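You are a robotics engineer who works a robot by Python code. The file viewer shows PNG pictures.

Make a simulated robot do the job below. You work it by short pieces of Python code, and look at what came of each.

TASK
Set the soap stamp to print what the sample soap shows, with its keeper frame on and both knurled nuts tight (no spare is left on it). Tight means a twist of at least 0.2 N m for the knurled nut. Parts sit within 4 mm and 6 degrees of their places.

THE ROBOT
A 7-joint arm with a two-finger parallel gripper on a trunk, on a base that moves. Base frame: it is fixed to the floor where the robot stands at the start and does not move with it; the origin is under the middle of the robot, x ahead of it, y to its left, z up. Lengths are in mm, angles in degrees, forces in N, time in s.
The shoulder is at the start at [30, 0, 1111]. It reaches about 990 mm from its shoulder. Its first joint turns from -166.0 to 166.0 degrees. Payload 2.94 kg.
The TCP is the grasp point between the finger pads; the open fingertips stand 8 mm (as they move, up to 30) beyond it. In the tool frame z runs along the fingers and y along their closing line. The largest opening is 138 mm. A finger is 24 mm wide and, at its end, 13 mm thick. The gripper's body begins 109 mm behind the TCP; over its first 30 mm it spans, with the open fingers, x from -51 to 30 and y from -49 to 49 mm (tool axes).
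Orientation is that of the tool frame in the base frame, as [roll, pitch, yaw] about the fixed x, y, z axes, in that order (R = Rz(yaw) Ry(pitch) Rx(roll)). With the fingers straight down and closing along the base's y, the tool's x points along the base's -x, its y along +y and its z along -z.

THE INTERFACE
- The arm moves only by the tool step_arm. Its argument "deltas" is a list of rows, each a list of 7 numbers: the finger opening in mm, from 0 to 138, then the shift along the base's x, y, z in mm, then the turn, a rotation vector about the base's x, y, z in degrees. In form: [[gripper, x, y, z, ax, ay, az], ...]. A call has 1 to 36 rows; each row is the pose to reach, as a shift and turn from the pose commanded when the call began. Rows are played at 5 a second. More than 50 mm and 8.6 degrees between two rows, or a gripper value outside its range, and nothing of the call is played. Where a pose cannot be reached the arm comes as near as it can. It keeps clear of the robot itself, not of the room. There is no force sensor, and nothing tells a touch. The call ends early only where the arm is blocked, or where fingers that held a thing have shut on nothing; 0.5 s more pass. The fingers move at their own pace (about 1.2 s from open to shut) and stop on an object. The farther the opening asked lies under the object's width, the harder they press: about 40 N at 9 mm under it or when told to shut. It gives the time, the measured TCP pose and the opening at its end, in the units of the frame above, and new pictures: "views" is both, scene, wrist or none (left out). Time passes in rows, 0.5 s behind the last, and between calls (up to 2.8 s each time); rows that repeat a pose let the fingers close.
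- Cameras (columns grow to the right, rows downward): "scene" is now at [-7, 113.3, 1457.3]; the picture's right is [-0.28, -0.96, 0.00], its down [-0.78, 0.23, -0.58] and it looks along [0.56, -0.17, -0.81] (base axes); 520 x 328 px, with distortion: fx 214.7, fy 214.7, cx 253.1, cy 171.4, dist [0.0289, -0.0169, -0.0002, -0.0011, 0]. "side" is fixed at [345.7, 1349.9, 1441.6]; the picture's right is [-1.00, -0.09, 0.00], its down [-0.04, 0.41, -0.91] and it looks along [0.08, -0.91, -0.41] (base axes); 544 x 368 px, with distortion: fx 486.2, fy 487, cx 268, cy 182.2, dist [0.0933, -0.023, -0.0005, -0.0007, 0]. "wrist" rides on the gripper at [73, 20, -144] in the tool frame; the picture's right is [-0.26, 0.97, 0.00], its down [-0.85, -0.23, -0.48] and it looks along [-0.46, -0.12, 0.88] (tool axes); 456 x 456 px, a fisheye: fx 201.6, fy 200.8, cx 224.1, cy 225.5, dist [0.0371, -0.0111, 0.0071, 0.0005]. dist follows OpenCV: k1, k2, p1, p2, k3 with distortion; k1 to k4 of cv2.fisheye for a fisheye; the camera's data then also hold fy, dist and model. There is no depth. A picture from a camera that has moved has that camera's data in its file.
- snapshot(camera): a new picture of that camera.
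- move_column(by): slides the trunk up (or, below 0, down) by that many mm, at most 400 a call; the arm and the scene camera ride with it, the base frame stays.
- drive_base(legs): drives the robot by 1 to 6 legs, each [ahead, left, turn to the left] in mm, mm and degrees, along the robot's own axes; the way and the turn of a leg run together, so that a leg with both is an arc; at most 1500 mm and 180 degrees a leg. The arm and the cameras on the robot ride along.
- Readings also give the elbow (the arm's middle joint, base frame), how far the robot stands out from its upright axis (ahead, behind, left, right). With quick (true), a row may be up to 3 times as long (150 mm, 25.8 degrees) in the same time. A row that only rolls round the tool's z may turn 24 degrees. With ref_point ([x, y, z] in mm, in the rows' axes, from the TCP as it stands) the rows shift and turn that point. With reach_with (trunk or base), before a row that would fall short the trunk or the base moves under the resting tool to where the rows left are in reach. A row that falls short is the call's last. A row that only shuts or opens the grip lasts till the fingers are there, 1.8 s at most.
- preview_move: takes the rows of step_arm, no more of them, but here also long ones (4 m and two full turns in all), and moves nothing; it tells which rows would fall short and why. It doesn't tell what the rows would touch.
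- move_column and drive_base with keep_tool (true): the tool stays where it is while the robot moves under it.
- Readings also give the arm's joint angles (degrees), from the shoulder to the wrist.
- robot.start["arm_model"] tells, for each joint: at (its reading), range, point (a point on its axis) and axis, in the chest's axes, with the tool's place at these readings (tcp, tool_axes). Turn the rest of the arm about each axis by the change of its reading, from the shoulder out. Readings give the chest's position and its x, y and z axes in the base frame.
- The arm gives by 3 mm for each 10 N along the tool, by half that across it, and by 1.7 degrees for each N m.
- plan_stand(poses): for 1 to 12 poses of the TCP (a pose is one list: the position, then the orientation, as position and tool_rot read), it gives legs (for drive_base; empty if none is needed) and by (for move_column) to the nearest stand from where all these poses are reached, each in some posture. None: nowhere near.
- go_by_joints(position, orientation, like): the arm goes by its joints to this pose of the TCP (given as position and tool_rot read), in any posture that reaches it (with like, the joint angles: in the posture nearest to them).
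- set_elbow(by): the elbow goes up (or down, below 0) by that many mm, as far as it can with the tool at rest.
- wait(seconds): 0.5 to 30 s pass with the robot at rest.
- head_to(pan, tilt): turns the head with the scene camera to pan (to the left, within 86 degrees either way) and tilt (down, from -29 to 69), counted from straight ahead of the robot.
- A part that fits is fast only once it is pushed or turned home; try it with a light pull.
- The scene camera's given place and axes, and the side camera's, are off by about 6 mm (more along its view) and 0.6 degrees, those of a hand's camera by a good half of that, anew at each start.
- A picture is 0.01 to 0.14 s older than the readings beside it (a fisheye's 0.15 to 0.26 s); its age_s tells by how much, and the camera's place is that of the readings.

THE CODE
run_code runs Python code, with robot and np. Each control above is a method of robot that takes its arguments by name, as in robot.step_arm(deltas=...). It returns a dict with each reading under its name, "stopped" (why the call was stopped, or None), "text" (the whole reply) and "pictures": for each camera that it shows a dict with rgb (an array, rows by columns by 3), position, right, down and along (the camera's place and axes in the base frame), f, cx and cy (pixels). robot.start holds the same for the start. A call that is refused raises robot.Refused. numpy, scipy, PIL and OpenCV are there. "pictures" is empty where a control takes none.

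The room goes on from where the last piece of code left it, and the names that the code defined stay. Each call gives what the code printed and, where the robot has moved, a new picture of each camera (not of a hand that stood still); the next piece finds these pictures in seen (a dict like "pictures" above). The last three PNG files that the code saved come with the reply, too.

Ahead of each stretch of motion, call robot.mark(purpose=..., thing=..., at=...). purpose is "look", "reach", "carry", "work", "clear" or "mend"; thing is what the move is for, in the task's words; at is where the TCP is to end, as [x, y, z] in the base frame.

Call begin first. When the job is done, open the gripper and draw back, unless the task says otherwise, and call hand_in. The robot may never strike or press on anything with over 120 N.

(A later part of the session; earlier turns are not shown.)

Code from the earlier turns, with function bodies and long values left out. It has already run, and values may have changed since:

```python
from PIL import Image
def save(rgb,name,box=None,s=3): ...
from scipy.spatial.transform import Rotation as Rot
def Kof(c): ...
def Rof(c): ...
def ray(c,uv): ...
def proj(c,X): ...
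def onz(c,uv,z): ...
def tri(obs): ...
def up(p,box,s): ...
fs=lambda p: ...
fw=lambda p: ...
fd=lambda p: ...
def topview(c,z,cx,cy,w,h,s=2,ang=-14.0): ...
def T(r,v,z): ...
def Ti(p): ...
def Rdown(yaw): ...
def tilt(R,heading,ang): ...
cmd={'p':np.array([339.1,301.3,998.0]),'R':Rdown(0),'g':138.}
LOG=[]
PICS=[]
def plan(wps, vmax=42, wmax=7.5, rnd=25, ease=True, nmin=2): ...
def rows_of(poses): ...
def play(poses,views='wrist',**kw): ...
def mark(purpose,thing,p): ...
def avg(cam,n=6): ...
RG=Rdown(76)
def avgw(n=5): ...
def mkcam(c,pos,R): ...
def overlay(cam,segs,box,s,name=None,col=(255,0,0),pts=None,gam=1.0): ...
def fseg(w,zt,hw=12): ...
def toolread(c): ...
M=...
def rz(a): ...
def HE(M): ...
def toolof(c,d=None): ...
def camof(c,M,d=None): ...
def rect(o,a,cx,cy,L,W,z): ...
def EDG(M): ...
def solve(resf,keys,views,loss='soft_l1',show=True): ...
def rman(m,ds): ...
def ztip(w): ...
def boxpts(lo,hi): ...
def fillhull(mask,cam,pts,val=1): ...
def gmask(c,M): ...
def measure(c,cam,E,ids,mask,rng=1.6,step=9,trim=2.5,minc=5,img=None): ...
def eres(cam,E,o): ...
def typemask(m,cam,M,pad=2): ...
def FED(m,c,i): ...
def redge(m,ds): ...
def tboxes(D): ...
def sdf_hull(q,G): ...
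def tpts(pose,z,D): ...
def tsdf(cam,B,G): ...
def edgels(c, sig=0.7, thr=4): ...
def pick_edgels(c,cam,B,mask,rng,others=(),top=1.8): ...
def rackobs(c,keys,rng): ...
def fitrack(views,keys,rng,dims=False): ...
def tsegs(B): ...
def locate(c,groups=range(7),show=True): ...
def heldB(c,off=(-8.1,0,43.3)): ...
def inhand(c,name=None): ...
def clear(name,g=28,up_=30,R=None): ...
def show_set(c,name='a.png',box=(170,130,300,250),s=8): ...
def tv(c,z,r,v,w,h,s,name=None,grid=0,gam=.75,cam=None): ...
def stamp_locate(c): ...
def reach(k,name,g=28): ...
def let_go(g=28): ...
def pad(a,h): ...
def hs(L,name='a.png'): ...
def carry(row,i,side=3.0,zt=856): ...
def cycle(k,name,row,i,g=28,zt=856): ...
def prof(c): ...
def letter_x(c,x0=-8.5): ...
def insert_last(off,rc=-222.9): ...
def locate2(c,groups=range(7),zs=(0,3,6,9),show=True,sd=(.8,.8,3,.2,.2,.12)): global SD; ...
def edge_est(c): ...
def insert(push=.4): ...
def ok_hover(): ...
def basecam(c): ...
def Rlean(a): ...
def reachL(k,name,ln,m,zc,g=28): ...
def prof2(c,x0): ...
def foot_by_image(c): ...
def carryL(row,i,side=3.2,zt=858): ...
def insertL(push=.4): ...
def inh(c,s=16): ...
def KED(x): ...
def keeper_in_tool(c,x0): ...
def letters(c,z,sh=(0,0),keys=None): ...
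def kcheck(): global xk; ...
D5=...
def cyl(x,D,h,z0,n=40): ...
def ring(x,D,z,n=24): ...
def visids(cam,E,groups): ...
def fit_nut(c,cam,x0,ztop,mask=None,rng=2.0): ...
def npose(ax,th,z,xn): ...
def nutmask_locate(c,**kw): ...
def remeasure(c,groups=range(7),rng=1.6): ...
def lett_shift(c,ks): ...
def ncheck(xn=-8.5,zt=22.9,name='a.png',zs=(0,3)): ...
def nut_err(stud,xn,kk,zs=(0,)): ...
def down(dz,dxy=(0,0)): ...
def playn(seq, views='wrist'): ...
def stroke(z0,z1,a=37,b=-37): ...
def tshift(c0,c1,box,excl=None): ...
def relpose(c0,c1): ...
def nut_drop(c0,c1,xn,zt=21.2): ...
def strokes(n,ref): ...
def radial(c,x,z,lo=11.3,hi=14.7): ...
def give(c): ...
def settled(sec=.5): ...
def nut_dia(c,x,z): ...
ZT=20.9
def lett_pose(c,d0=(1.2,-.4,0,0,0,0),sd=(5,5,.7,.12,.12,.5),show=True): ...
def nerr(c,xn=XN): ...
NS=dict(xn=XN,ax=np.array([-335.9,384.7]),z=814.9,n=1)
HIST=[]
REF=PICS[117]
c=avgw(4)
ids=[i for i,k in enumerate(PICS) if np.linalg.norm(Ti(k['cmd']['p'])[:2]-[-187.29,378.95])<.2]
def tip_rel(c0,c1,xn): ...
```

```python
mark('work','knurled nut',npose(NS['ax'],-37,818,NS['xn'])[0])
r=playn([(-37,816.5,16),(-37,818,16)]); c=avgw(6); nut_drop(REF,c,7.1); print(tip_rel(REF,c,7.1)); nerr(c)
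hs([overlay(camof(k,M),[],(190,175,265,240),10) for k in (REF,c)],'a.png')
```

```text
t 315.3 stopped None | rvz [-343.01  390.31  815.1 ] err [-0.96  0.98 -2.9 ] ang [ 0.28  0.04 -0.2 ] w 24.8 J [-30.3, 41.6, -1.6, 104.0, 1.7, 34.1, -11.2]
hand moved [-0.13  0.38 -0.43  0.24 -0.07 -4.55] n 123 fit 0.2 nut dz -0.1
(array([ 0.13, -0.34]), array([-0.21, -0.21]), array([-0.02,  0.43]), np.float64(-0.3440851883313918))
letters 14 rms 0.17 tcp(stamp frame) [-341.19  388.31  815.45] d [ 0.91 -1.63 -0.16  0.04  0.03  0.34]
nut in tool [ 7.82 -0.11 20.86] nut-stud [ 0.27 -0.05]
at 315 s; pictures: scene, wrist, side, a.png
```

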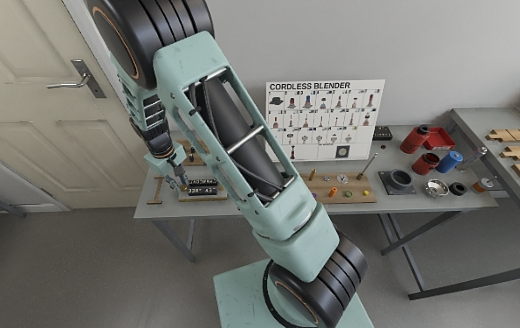

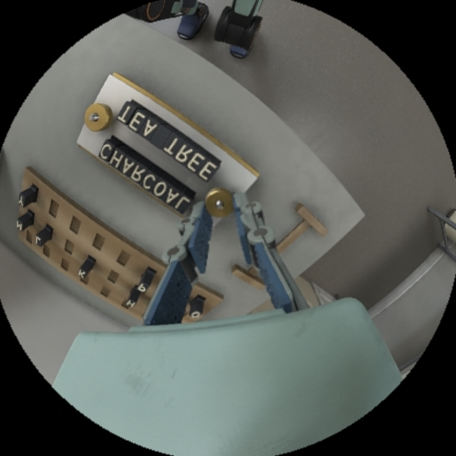

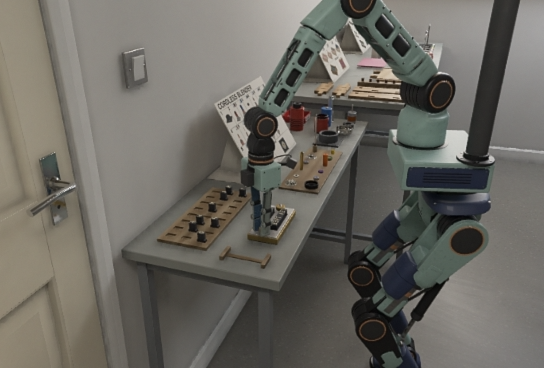

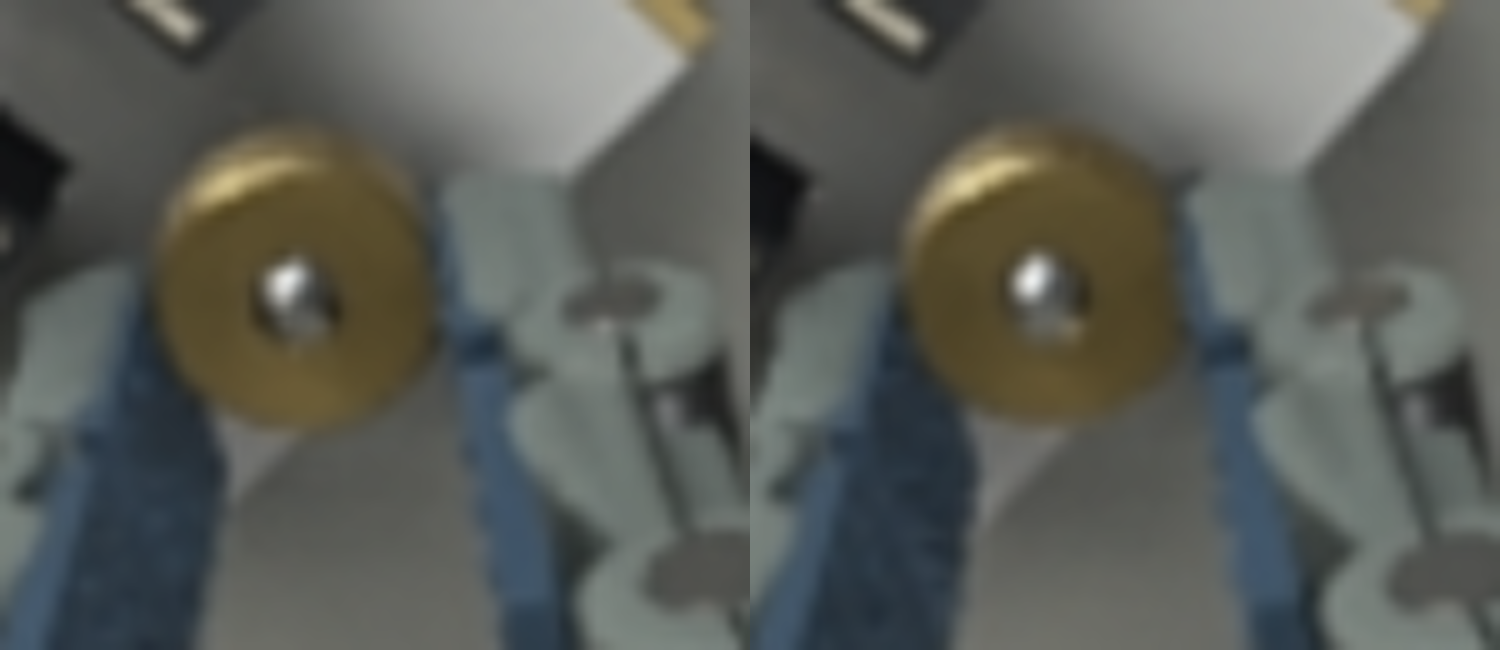

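```python
GN=20.5; stroke.z=815; NS['z']=814.3
mark('work','knurled nut',npose(NS['ax'],-37,811.2,NS['xn'])[0])
def strokes(n,ref):
    seq=[]
    for i in range(n):
        NS['z']=max(NS['z']-.22,811.2); seq+=stroke(NS['z'],NS['z']-.6); NS['n']+=1
    r=playn(seq); c=avgw(4); ya=give(c)
    print('strokes',NS['n'],'yaw give',np.round(ya,2)); dz,_=nut_drop(ref,c,7.1); HIST.append(dz); print('  vs tip',round(tip_rel(ref,c,7.1)[-1],2))
    return r['stopped'] is not None or np.mean(ya)>.3 or not 24.3<r['width']<26.6 or np.abs(Ti(r['position']-cmd['p'])).max()>2.6
for i in range(3):
    if strokes(2,REF): break
hs([overlay(camof(k,M),[],(190,175,265,240),10) for k in (REF,PICS[-1])],'a.png')
```

```text
t 322.7 stopped None | rvz [-341.87  389.87  814.1 ] err [0.18 0.54 0.84] ang [ 0.1 -0.2 -0.3] w 24.8 J [-29.9, 42.0, -1.1, 103.5, 0.9, 34.6, -10.3]
strokes 7 yaw give [-0.3  -0.35]
hand moved [-0.46  0.11 -0.86 -0.   -0.27 -0.26] n 123 fit 0.06 nut dz -0.67
  vs tip -0.17
t 330.3 stopped None | rvz [-343.26  390.87  813.7 ] err [-1.21  1.54  0.88] ang [ 0.26  0.18 -0.  ] w 24.8 J [-29.8, 41.9, -1.1, 103.8, 1.3, 34.0, -11.1]
strokes 9 yaw give [-0.   -0.15]
hand moved [-0.32  0.15 -1.53  0.07  0.02 -0.52] n 123 fit 0.06 nut dz -1.27
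  vs tip -0.48
t 338.3 stopped None | rvz [-343.55  391.21  813.3 ] err [-1.5   1.88  0.92] ang [ 0.02  0.36 -0.4 ] w 24.8 J [-30.2, 42.0, -1.7, 103.6, 2.4, 34.2, -11.7]
strokes 11 yaw give [-0.4  -0.35]
hand moved [-0.7   0.41 -1.93 -0.22  0.03 -0.01] n 123 fit 0.05 nut dz -1.94
  vs tip -1.34
at 338 s; pictures: scene, wrist, side, a.png
```

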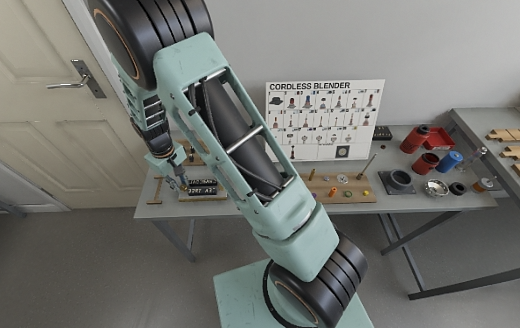

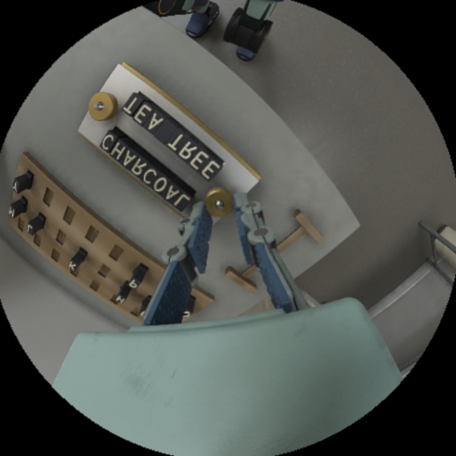

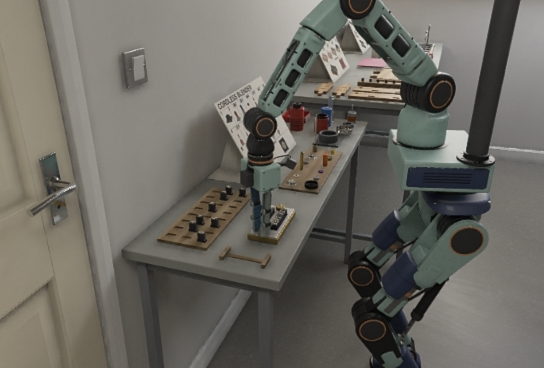

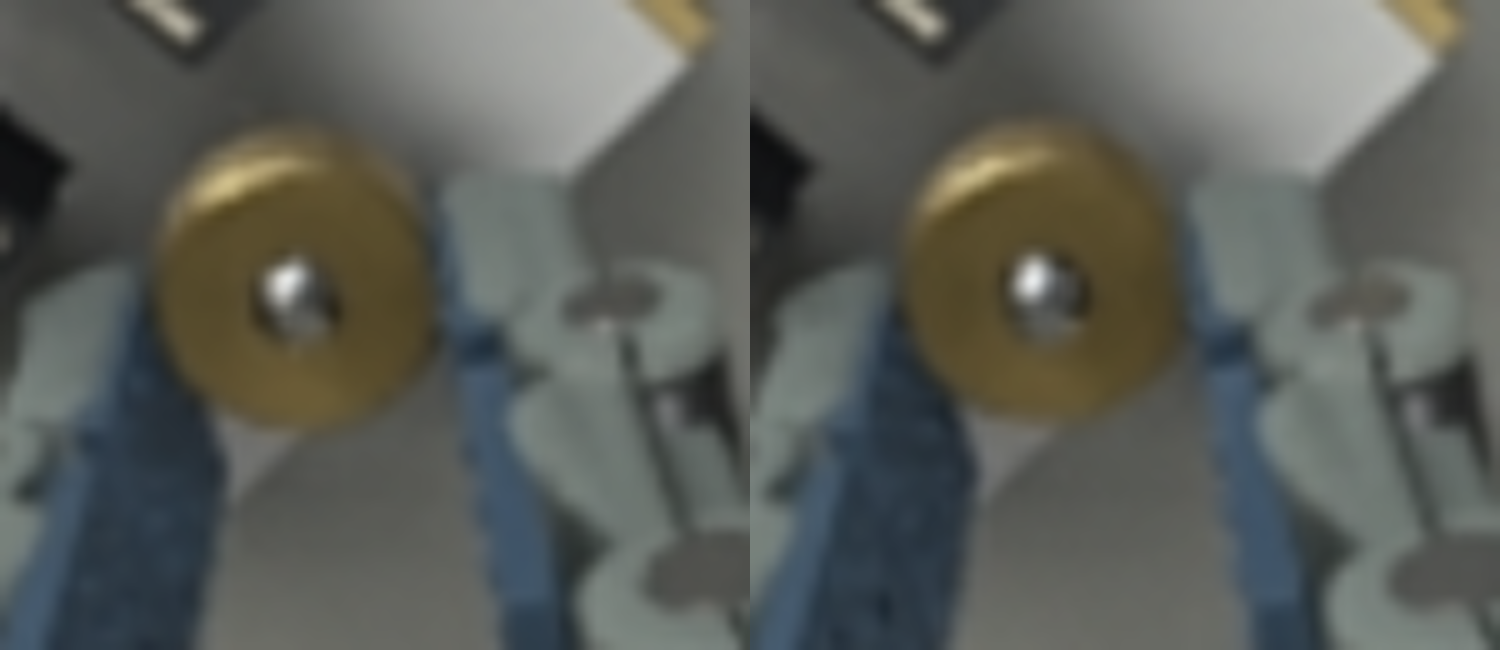

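```python
for i in range(3):
    if strokes(2,REF): break
hs([overlay(camof(k,M),[],(190,175,265,240),10) for k in (REF,PICS[-1])],'a.png')
```

```text
t 346.0 stopped None | rvz [-342.36  389.75  814.2 ] err [-0.31  0.42  2.26] ang [-0.1  0.2 -0.6] w 24.8 J [-29.6, 42.0, -1.0, 103.8, 1.3, 34.0, -10.7]
strokes 13 yaw give [-0.6  -0.42]
hand moved [ 0.11  0.24 -2.42 -0.1  -0.   -3.82] n 123 fit 0.16 nut dz -2.53
  vs tip -1.17
t 353.6 stopped None | rvz [-343.89  389.68  811.6 ] err [-1.84  0.35  0.1 ] ang [-0.16  0.12 -0.1 ] w 24.8 J [-29.7, 42.3, -1.1, 103.6, 1.6, 34.0, -11.4]
strokes 15 yaw give [-0.1  -0.01]
hand moved [-0.29  0.18 -3.47 -0.16  0.08 -0.18] n 123 fit 0.07 nut dz -2.8
  vs tip -0.5
t 361.4 stopped None | rvz [-343.09  388.95  812.6 ] err [-1.04 -0.38  1.54] ang [-0.14 -0.02 -0.1 ] w 24.8 J [-29.3, 42.3, -0.5, 103.5, 0.7, 34.5, -10.4]
strokes 17 yaw give [-0.1  -0.18]
hand moved [ 0.52 -0.36 -3.06 -0.25 -0.18 -0.07] n 123 fit 0.06 nut dz -3.76
  vs tip -3.12
at 361 s; pictures: scene, wrist, side, a.png
```

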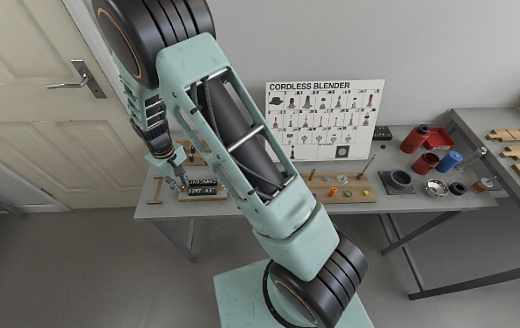

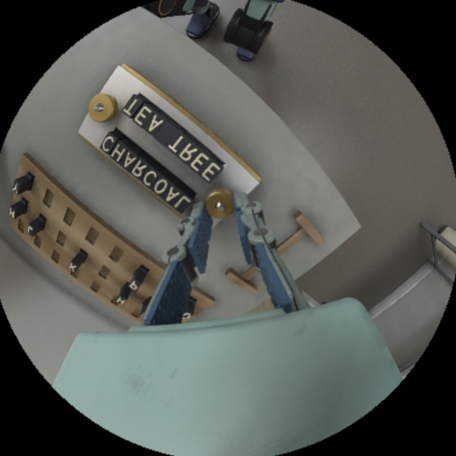

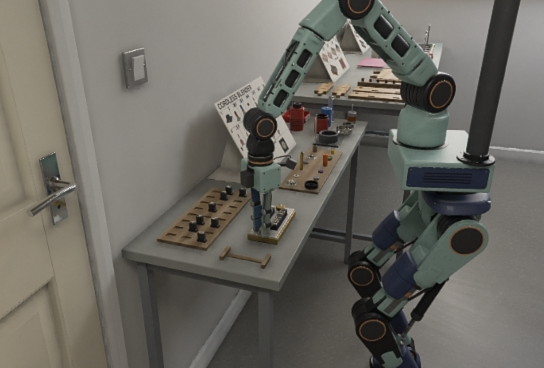

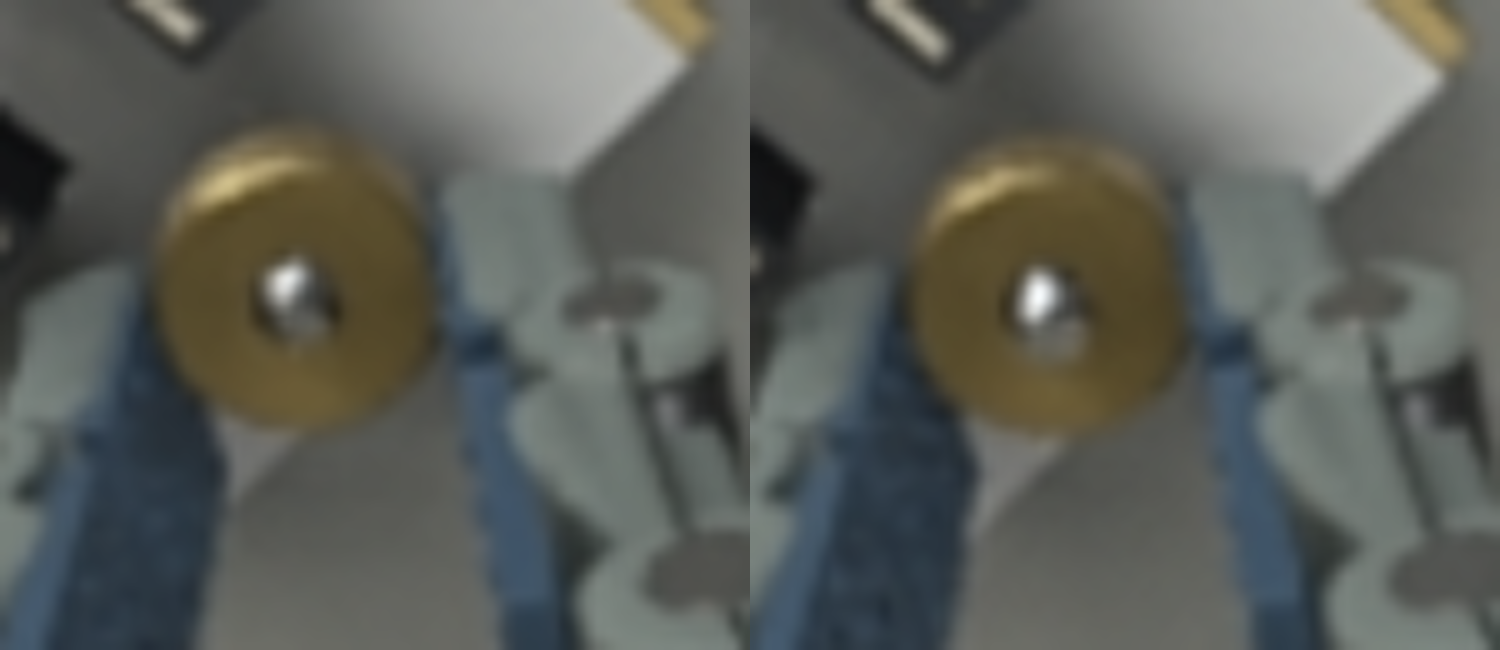

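```python
def playx(seq):
    # seq: (theta,z,grip,xn)
    poses=[(*npose(NS['ax'],th,z,xn),g) for th,z,g,xn in seq]; xn=seq[-1][3]; NS['xn']=xn
    ref=cmd['R'].apply([xn,0,0]); a0=cmd['p']+ref
    rows=[[float(g)]+[float(round(v,3)) for v in p+R.apply([xn,0,0])-a0]+[float(v) for v in np.degrees((R*cmd['R'].inv()).as_rotvec())] for p,R,g in poses]
    r=robot.step_arm(deltas=rows,ref_point=[float(v) for v in ref],views='wrist')
    cmd.update(p=poses[-1][0],R=poses[-1][1],g=poses[-1][2]); Rm=Rot.from_euler('xyz',r['tool_rot'],degrees=True)
    LOG.append((dict(cmd),{k:v for k,v in r.items() if k!='pictures'}))
    print('t',r['time_s'],'stopped',r['stopped'],'| rvz',Ti(r['position']),'err',Ti(r['position']-cmd['p']),'ang',Ti(np.degrees((Rm*cmd['R'].inv()).as_rotvec())),'w',r['width'])
    c=r['pictures']['wrist']; c['tcp']=np.array(r['position']); c['Rm']=Rm; c['cmd']=dict(cmd); c['w']=r['width']; PICS.append(c); c=avgw(4); print('give',give(c)); return r,c
for i in range(99,105): print(i,Ti(PICS[i]['cmd']['p']),np.round((PICS[i]['cmd']['R']*RG.inv()).as_rotvec(degrees=True)[2],1),PICS[i]['cmd']['g'],PICS[i]['w'],give(PICS[i]))
seq=[(-37,811.4,30,7.7),(-25,811.3,30,7.4),(-13,811.2,30,6),(0,811.2,30,4.5),(12,811.2,30,3.6),(23,811.2,30,3.6),(23,811.2,15,3.6)]+[(t,811.2,15,3.6) for t in np.linspace(23,-23,5)[1:]]
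mark('work','knurled nut',npose(NS['ax'],-23,811.2,3.6)[0])
r,c=playx(seq); nerr(c,4.2)
tv(c,797.8,-325,384,80,80,10,'b.png',grid=10);
```

```text
99 [-187.29  378.95  810.6 ] -37.0 20.5 24.1 [np.float64(-0.1), np.float64(-0.16)]
100 [-191.09  384.43  811.2 ] 14.0 19 25.5 [np.float64(0.1), np.float64(0.06)]
101 [-191.    383.86  811.2 ] 3.0 19 26.0 [np.float64(0.4), np.float64(0.3)]
102 [-191.16  382.72  811.2 ] -19.0 14 24.7 [np.float64(0.4), np.float64(0.4)]
103 [-191.72  383.15  811.2 ] -16.5 14 25.3 [np.float64(0.1), np.float64(0.13)]
104 [-191.72  383.15  811.2 ] -16.5 14 25.3 [np.float64(-0.2), np.float64(0.0)]
t 365.0 stopped None | rvz [-339.69  386.5   811.9 ] err [-0.48  0.39  0.7 ] ang [ 0.18 -0.08 -0.  ] w 25.8
give [np.float64(-0.0), np.float64(0.05)]
letters 14 rms 0.15 tcp(stamp frame) [-338.22  385.18  812.28] d [ 2.2  -0.84 -0.23  0.03 -0.02  1.49]
nut in tool [ 3.38  1.01 20.9 ] nut-stud [-0.16 -0.84]
at 365 s; pictures: scene, wrist, side, b.png
```

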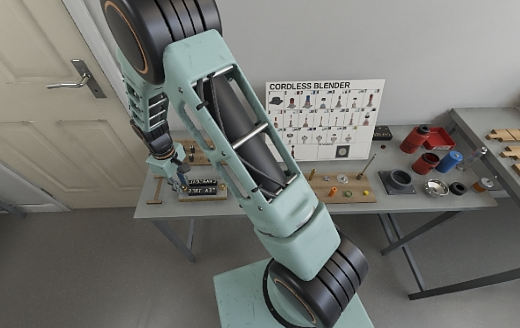

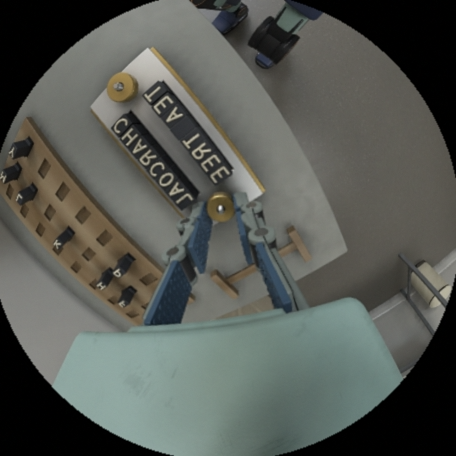

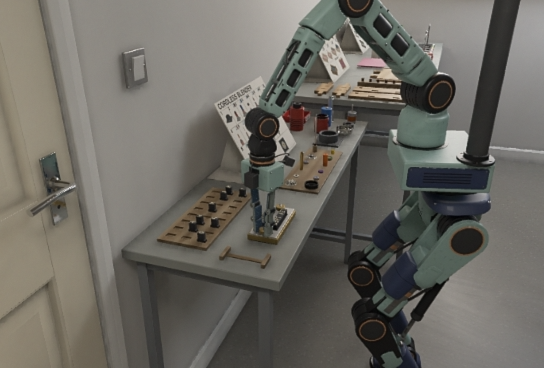

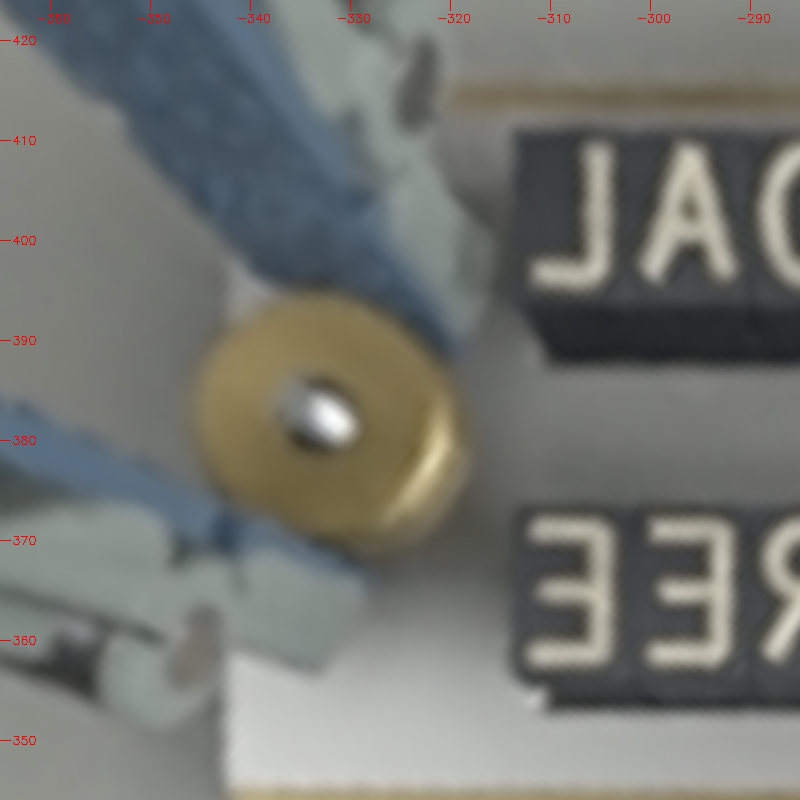

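```python
def short(g=15,a=23,b=-23,xn=3.6):
    b0=(cmd['R']*RG.inv()).as_rotvec(degrees=True)[2]
    seq=[(b0,811.2,30,xn)]+[(t,811.2,30,xn) for t in np.linspace(b0,a,5)[1:]]+[(a,811.2,g,xn)]+[(t,811.2,g,xn) for t in np.linspace(a,b,5)[1:]]
    r,c=playx(seq); nerr(c,4.2)
    return r['stopped'] is not None or np.mean(give(c))>.22 or np.abs(Ti(r['position']-cmd['p'])[:2]).max()>2.2
for i in range(2):
    if short(): break
hs([overlay(camof(k,M),[],(195,180,250,235),10) for k in PICS[-3:]],'a.png')
```

```text
t 368.6 stopped None | rvz [-340.15  386.28  811.8 ] err [-0.94  0.18  0.6 ] ang [-0.01  0.22 -0.2 ] w 24.8
give [np.float64(-0.2), np.float64(-0.19)]
letters 14 rms 0.18 tcp(stamp frame) [-338.84  385.55  812.58] d [ 1.62 -1.12  0.68  0.03 -0.05  0.4 ]
nut in tool [ 4.65  1.31 20.89] nut-stud [ 0.03 -1.37]
t 372.0 stopped None | rvz [-339.79  386.06  811.3 ] err [-0.58 -0.04  0.1 ] ang [0.17 0.15 0.1 ] w 25.6
give [np.float64(0.1), np.float64(0.1)]
letters 14 rms 0.16 tcp(stamp frame) [-338.59  385.16  811.99] d [ 1.56 -1.28  0.57  0.03 -0.05  3.54]
nut in tool [ 3.92 -0.6  20.89] nut-stud [0.45 0.59]
at 372 s; pictures: scene, wrist, side, a.png
```

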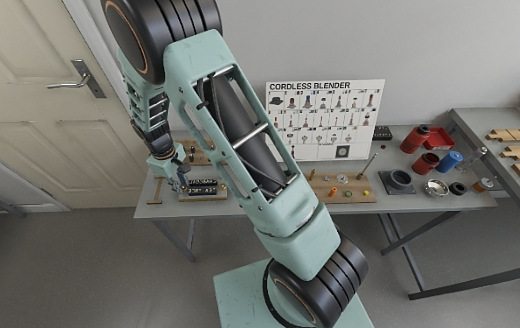

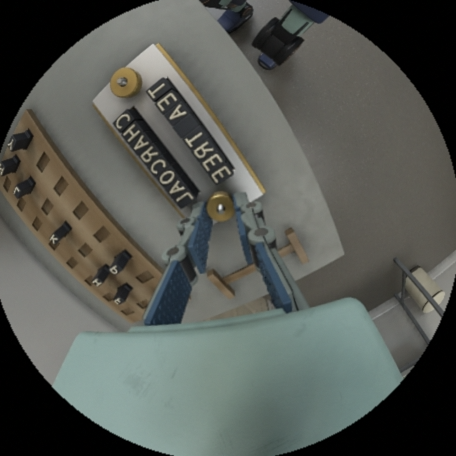

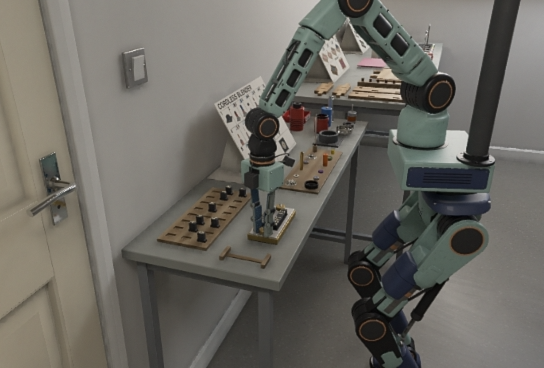

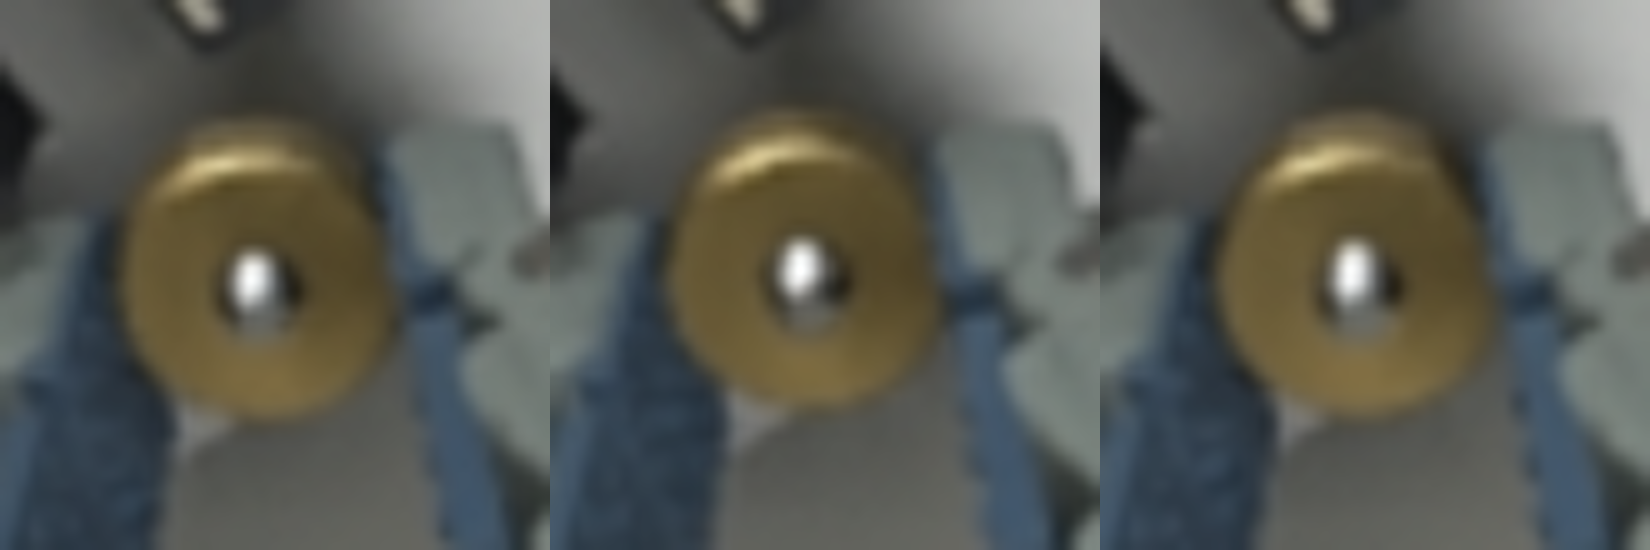

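```python
for i,wexp in enumerate((26.0,25.6)):
    if short() or abs(PICS[-1]['w']-wexp)>.35: break
hs([overlay(camof(k,M),[],(195,180,250,235),10) for k in PICS[-3:]],'a.png')
```

```text
t 375.6 stopped None | rvz [-339.91  385.73  811.8 ] err [-0.7  -0.38  0.6 ] ang [ 0.18 -0.08 -0.2 ] w 25.8
give [np.float64(-0.2), np.float64(-0.16)]
letters 14 rms 0.17 tcp(stamp frame) [-338.2   385.04  811.86] d [ 1.71 -0.87  0.14  0.03 -0.03  3.67]
nut in tool [ 3.23 -1.38 20.9 ] nut-stud [0.52 1.42]
t 379.0 stopped None | rvz [-340.42  385.7   812.1 ] err [-1.21 -0.41  0.9 ] ang [ 0.32 -0.02  0.9 ] w 25.8
give [np.float64(0.9), np.float64(0.89)]
letters 14 rms 0.15 tcp(stamp frame) [-338.5   385.04  812.29] d [ 2.38 -0.65  0.12  0.02 -0.04  3.46]
nut in tool [ 4.21  1.28 20.89] nut-stud [ 0.3  -1.29]
at 379 s; pictures: scene, wrist, side, a.png
```

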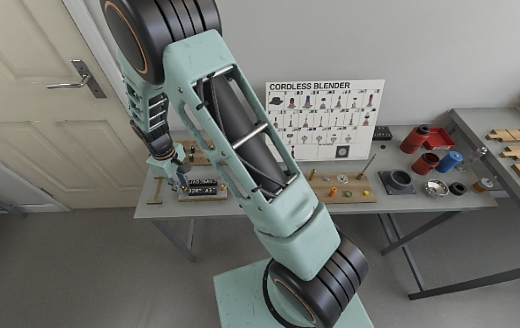

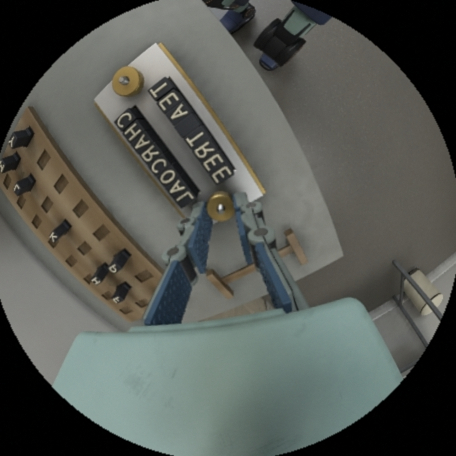

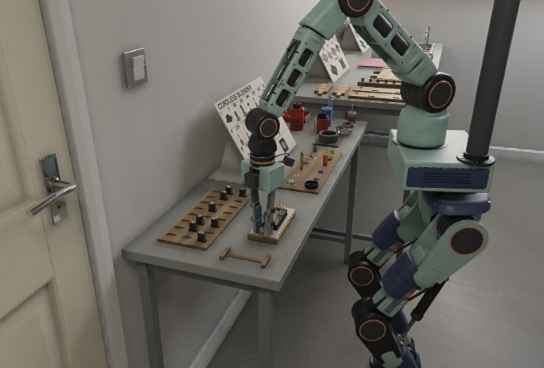

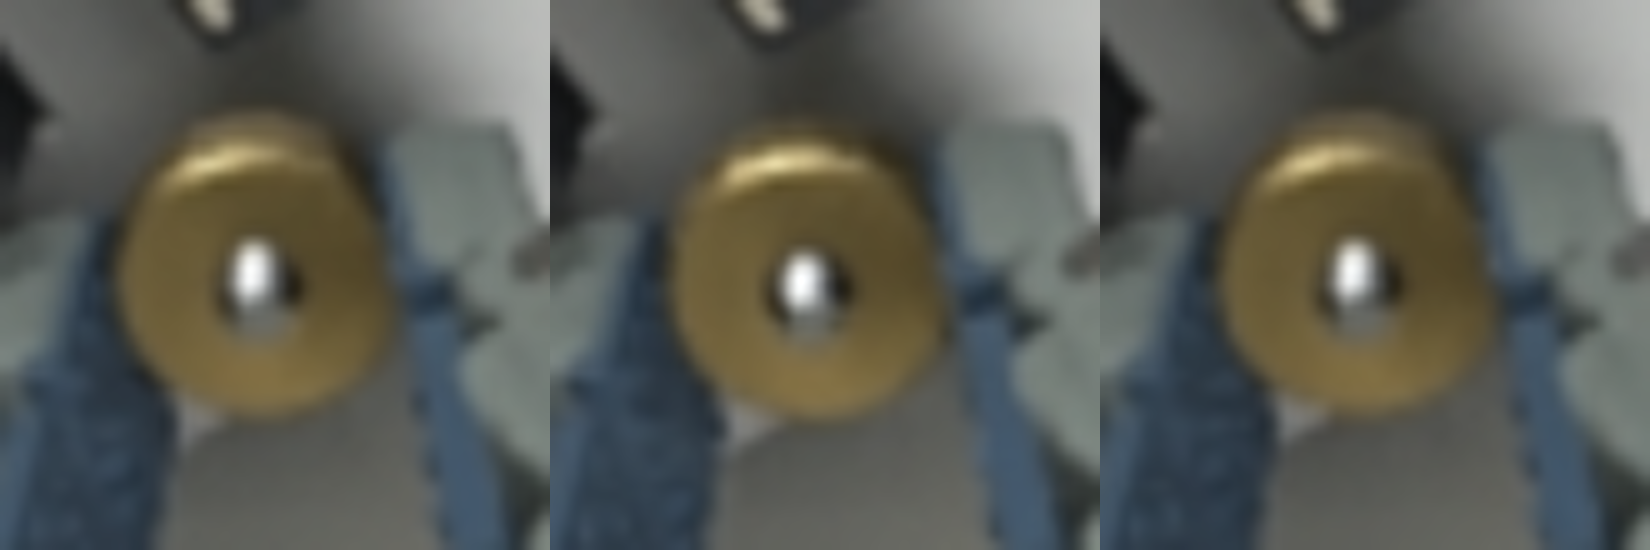

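```python
r,c=playx([(-22,811.2,29.5,3.6),(-12.5,811.2,29.5,3.6),(-12.5,811.2,14,3.6),(-17.5,811.2,14,3.6),(-23,811.2,14,3.6)]); nerr(c,4.2)
hs([overlay(camof(k,M),[],(195,180,250,235),10) for k in PICS[-3:]],'a.png')
```

```text
t 381.2 stopped None | rvz [-340.35  386.24  811.7 ] err [-1.13  0.13  0.5 ] ang [ 0.18 -0.08  1.  ] w 25.2
give [np.float64(1.0), np.float64(1.03)]
letters 14 rms 0.15 tcp(stamp frame) [-339.04  385.31  812.06] d [ 2.06 -0.71  0.14  0.03 -0.04  2.27]
nut in tool [ 4.63  1.28 20.9 ] nut-stud [ 0.14 -1.26]
at 381 s; pictures: scene, wrist, side, a.png
```

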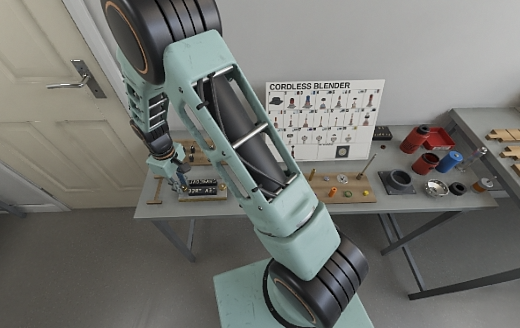

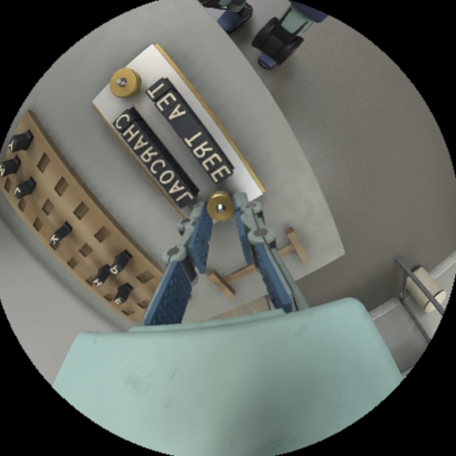

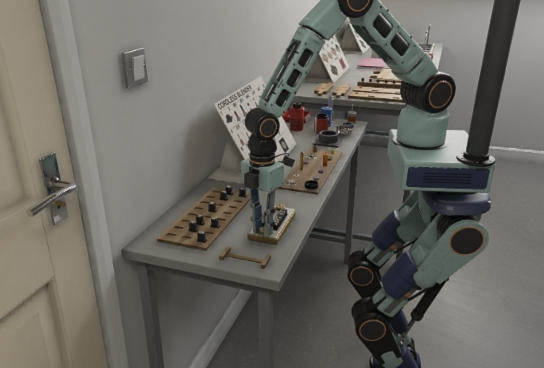

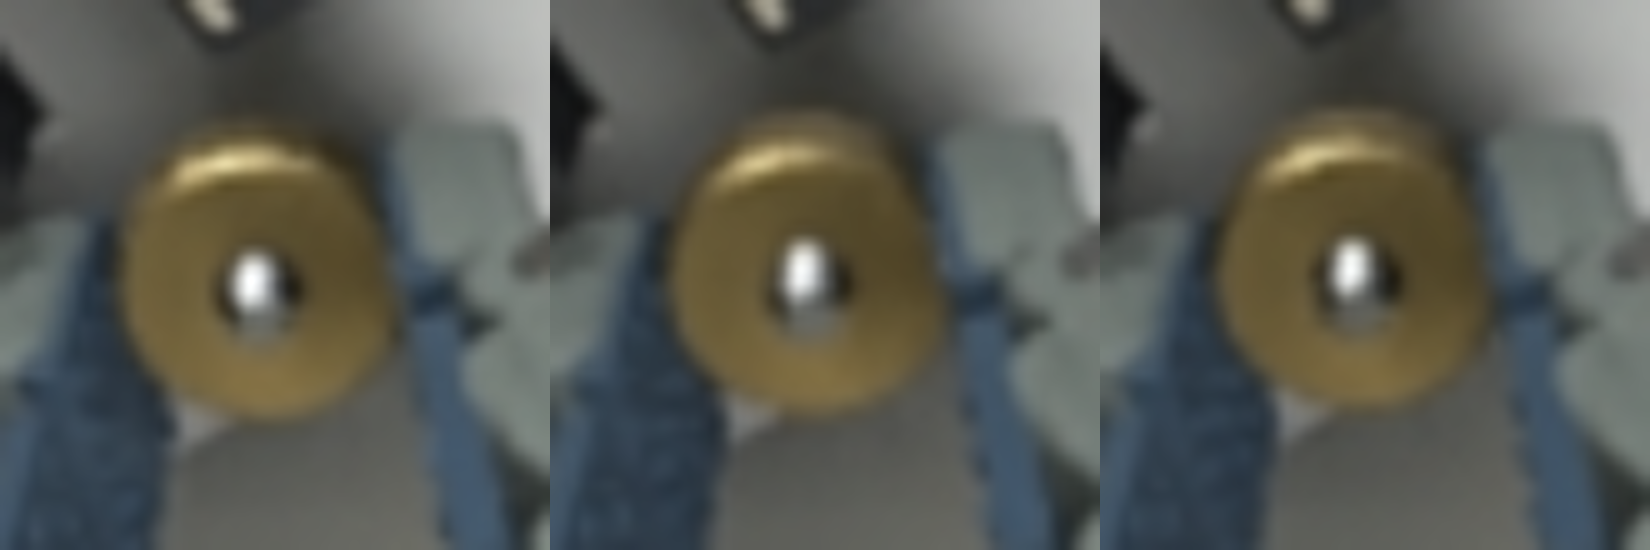

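```python
p0,R0=npose(NS['ax'],-22,811.2,3.6); pe=T(-350,385,930); mark('clear','knurled nut',pe)
q=Ti(p0)
ps=[(p0,R0,29.5),(T(q[0]-.5,q[1],818),R0,29.5),(T(q[0]-1,q[1],835),R0,29.5),(T(q[0]-3,q[1],865),R0,36),(T(q[0]-7,q[1],900),R0,48),(T(-349.5,385,924),R0,60),(pe,R0,60)]
r=play(ps); c=avgw(6); lett_pose(c)
a=tv(c,797.4,-265,384,200,110,6); hs([a],'a.png'); Image.fromarray(a[:,::-1]).save('b.png')
s=avg('side',8)
hs([np.array(Image.fromarray(k['rgb'][190:255,235:310]).resize((900,780),Image.BICUBIC)) for k in(D5,s)],'s.png')
```

```text
rows 7 stopped None | rvz [-350.08  383.91  931.4 ] err rvz [-0.08 -1.09  1.4 ] ang [0.07 0.19 0.  ] w 59.8 J [-26.9, 29.3, 3.9, 101.9, -2.4, 48.7, -22.1]
pic 133
letters 15 rms 0.11 tcp(stamp frame) [-347.62  382.24  931.42] d [ 2.19 -1.53 -0.14  0.01 -0.    0.11]
at 383 s; pictures: scene, wrist, side, a.png, b.png, s.png
```

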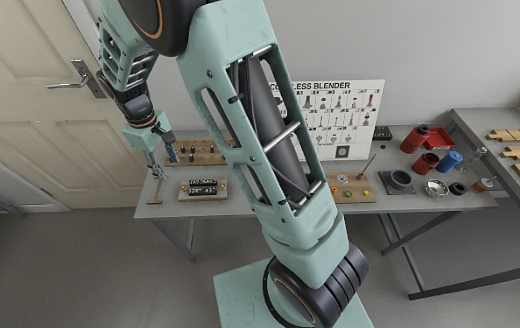

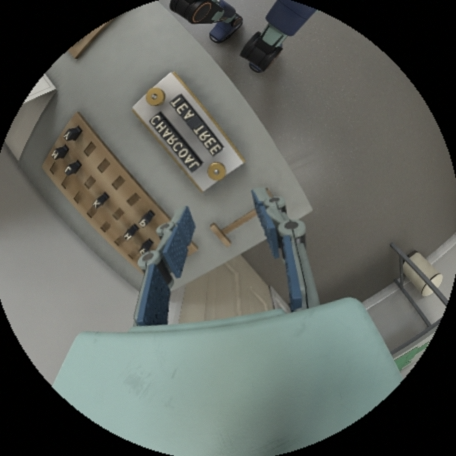

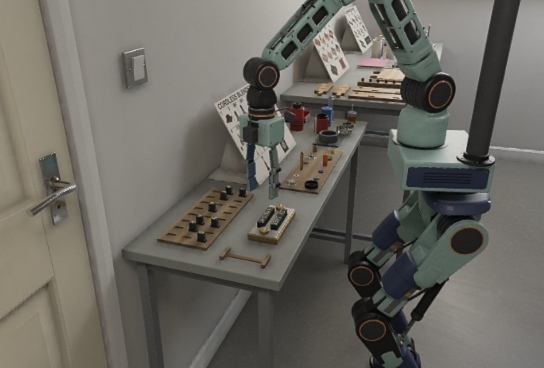

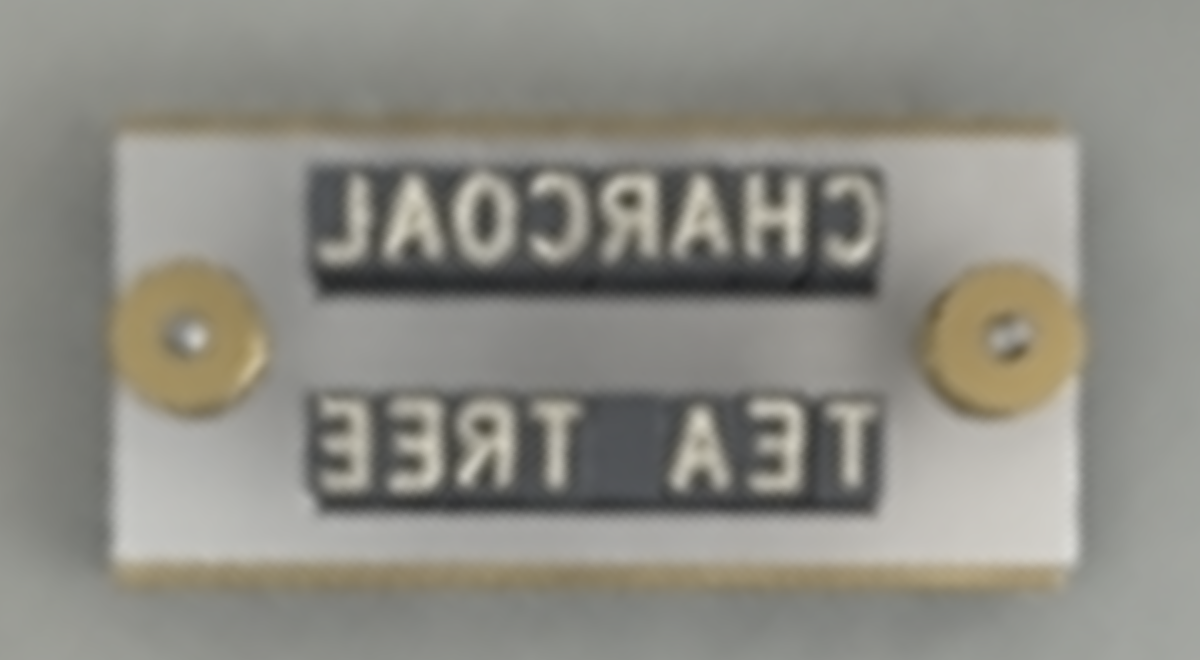

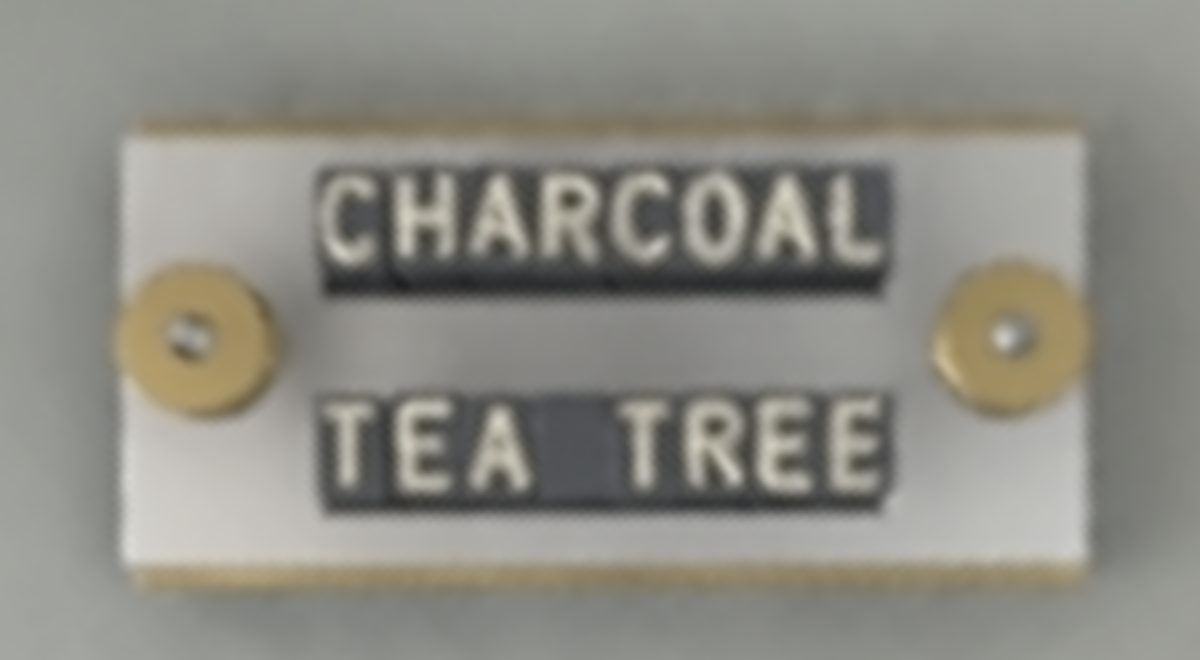

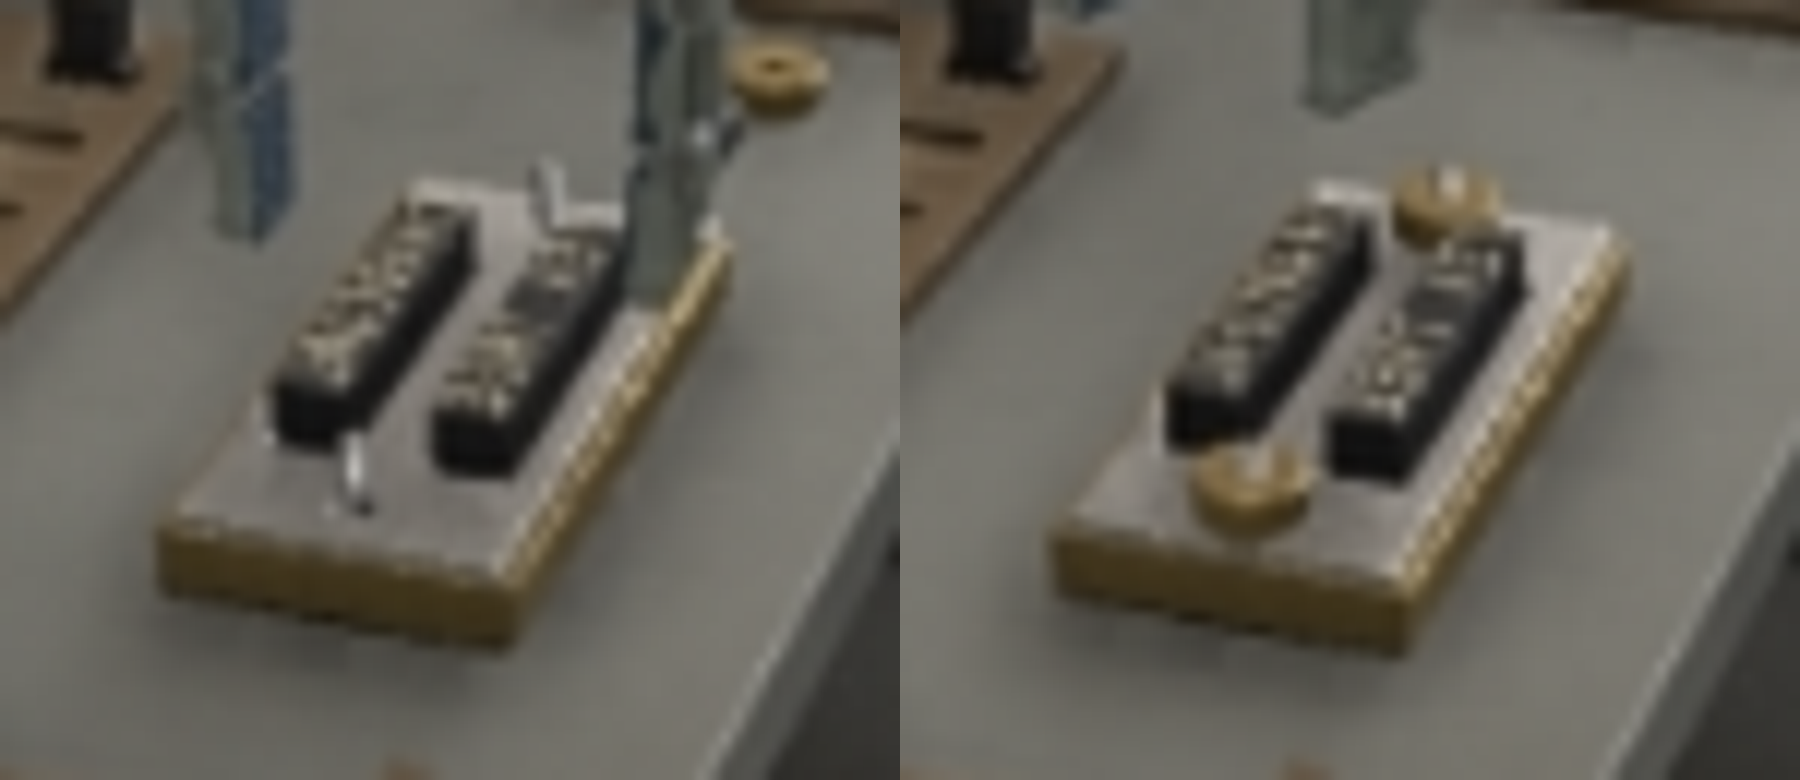

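```python
st=robot.start['pictures']; print(st.keys())
sc=avg('scene',8); sd=avg('side',8)
def crop(a,b,s): return np.array(Image.fromarray(a[b[1]:b[3],b[0]:b[2]]).resize(((b[2]-b[0])*s,(b[3]-b[1])*s),Image.BICUBIC))
if 'side' in st: hs([crop(st['side']['rgb'],(140,60,400,300),3),crop(sd['rgb'],(140,60,400,300),3)],'s.png')
Image.fromarray(np.vstack([crop(st['scene']['rgb'],(120,100,510,230),4),crop(sc['rgb'],(120,100,510,230),4)])).save('a.png')
print(st['scene']['position'],sc['position'])
hs([crop(PICS[i]['rgb'],(0,130,230,400),4) for i in (106,107)],'b.png')
```

```text
dict_keys(['scene', 'wrist', 'side'])
[  -7.   113.3 1457.3] [  -6.9  113.3 1457.3]
at 383 s; pictures: s.png, a.png, b.png
```

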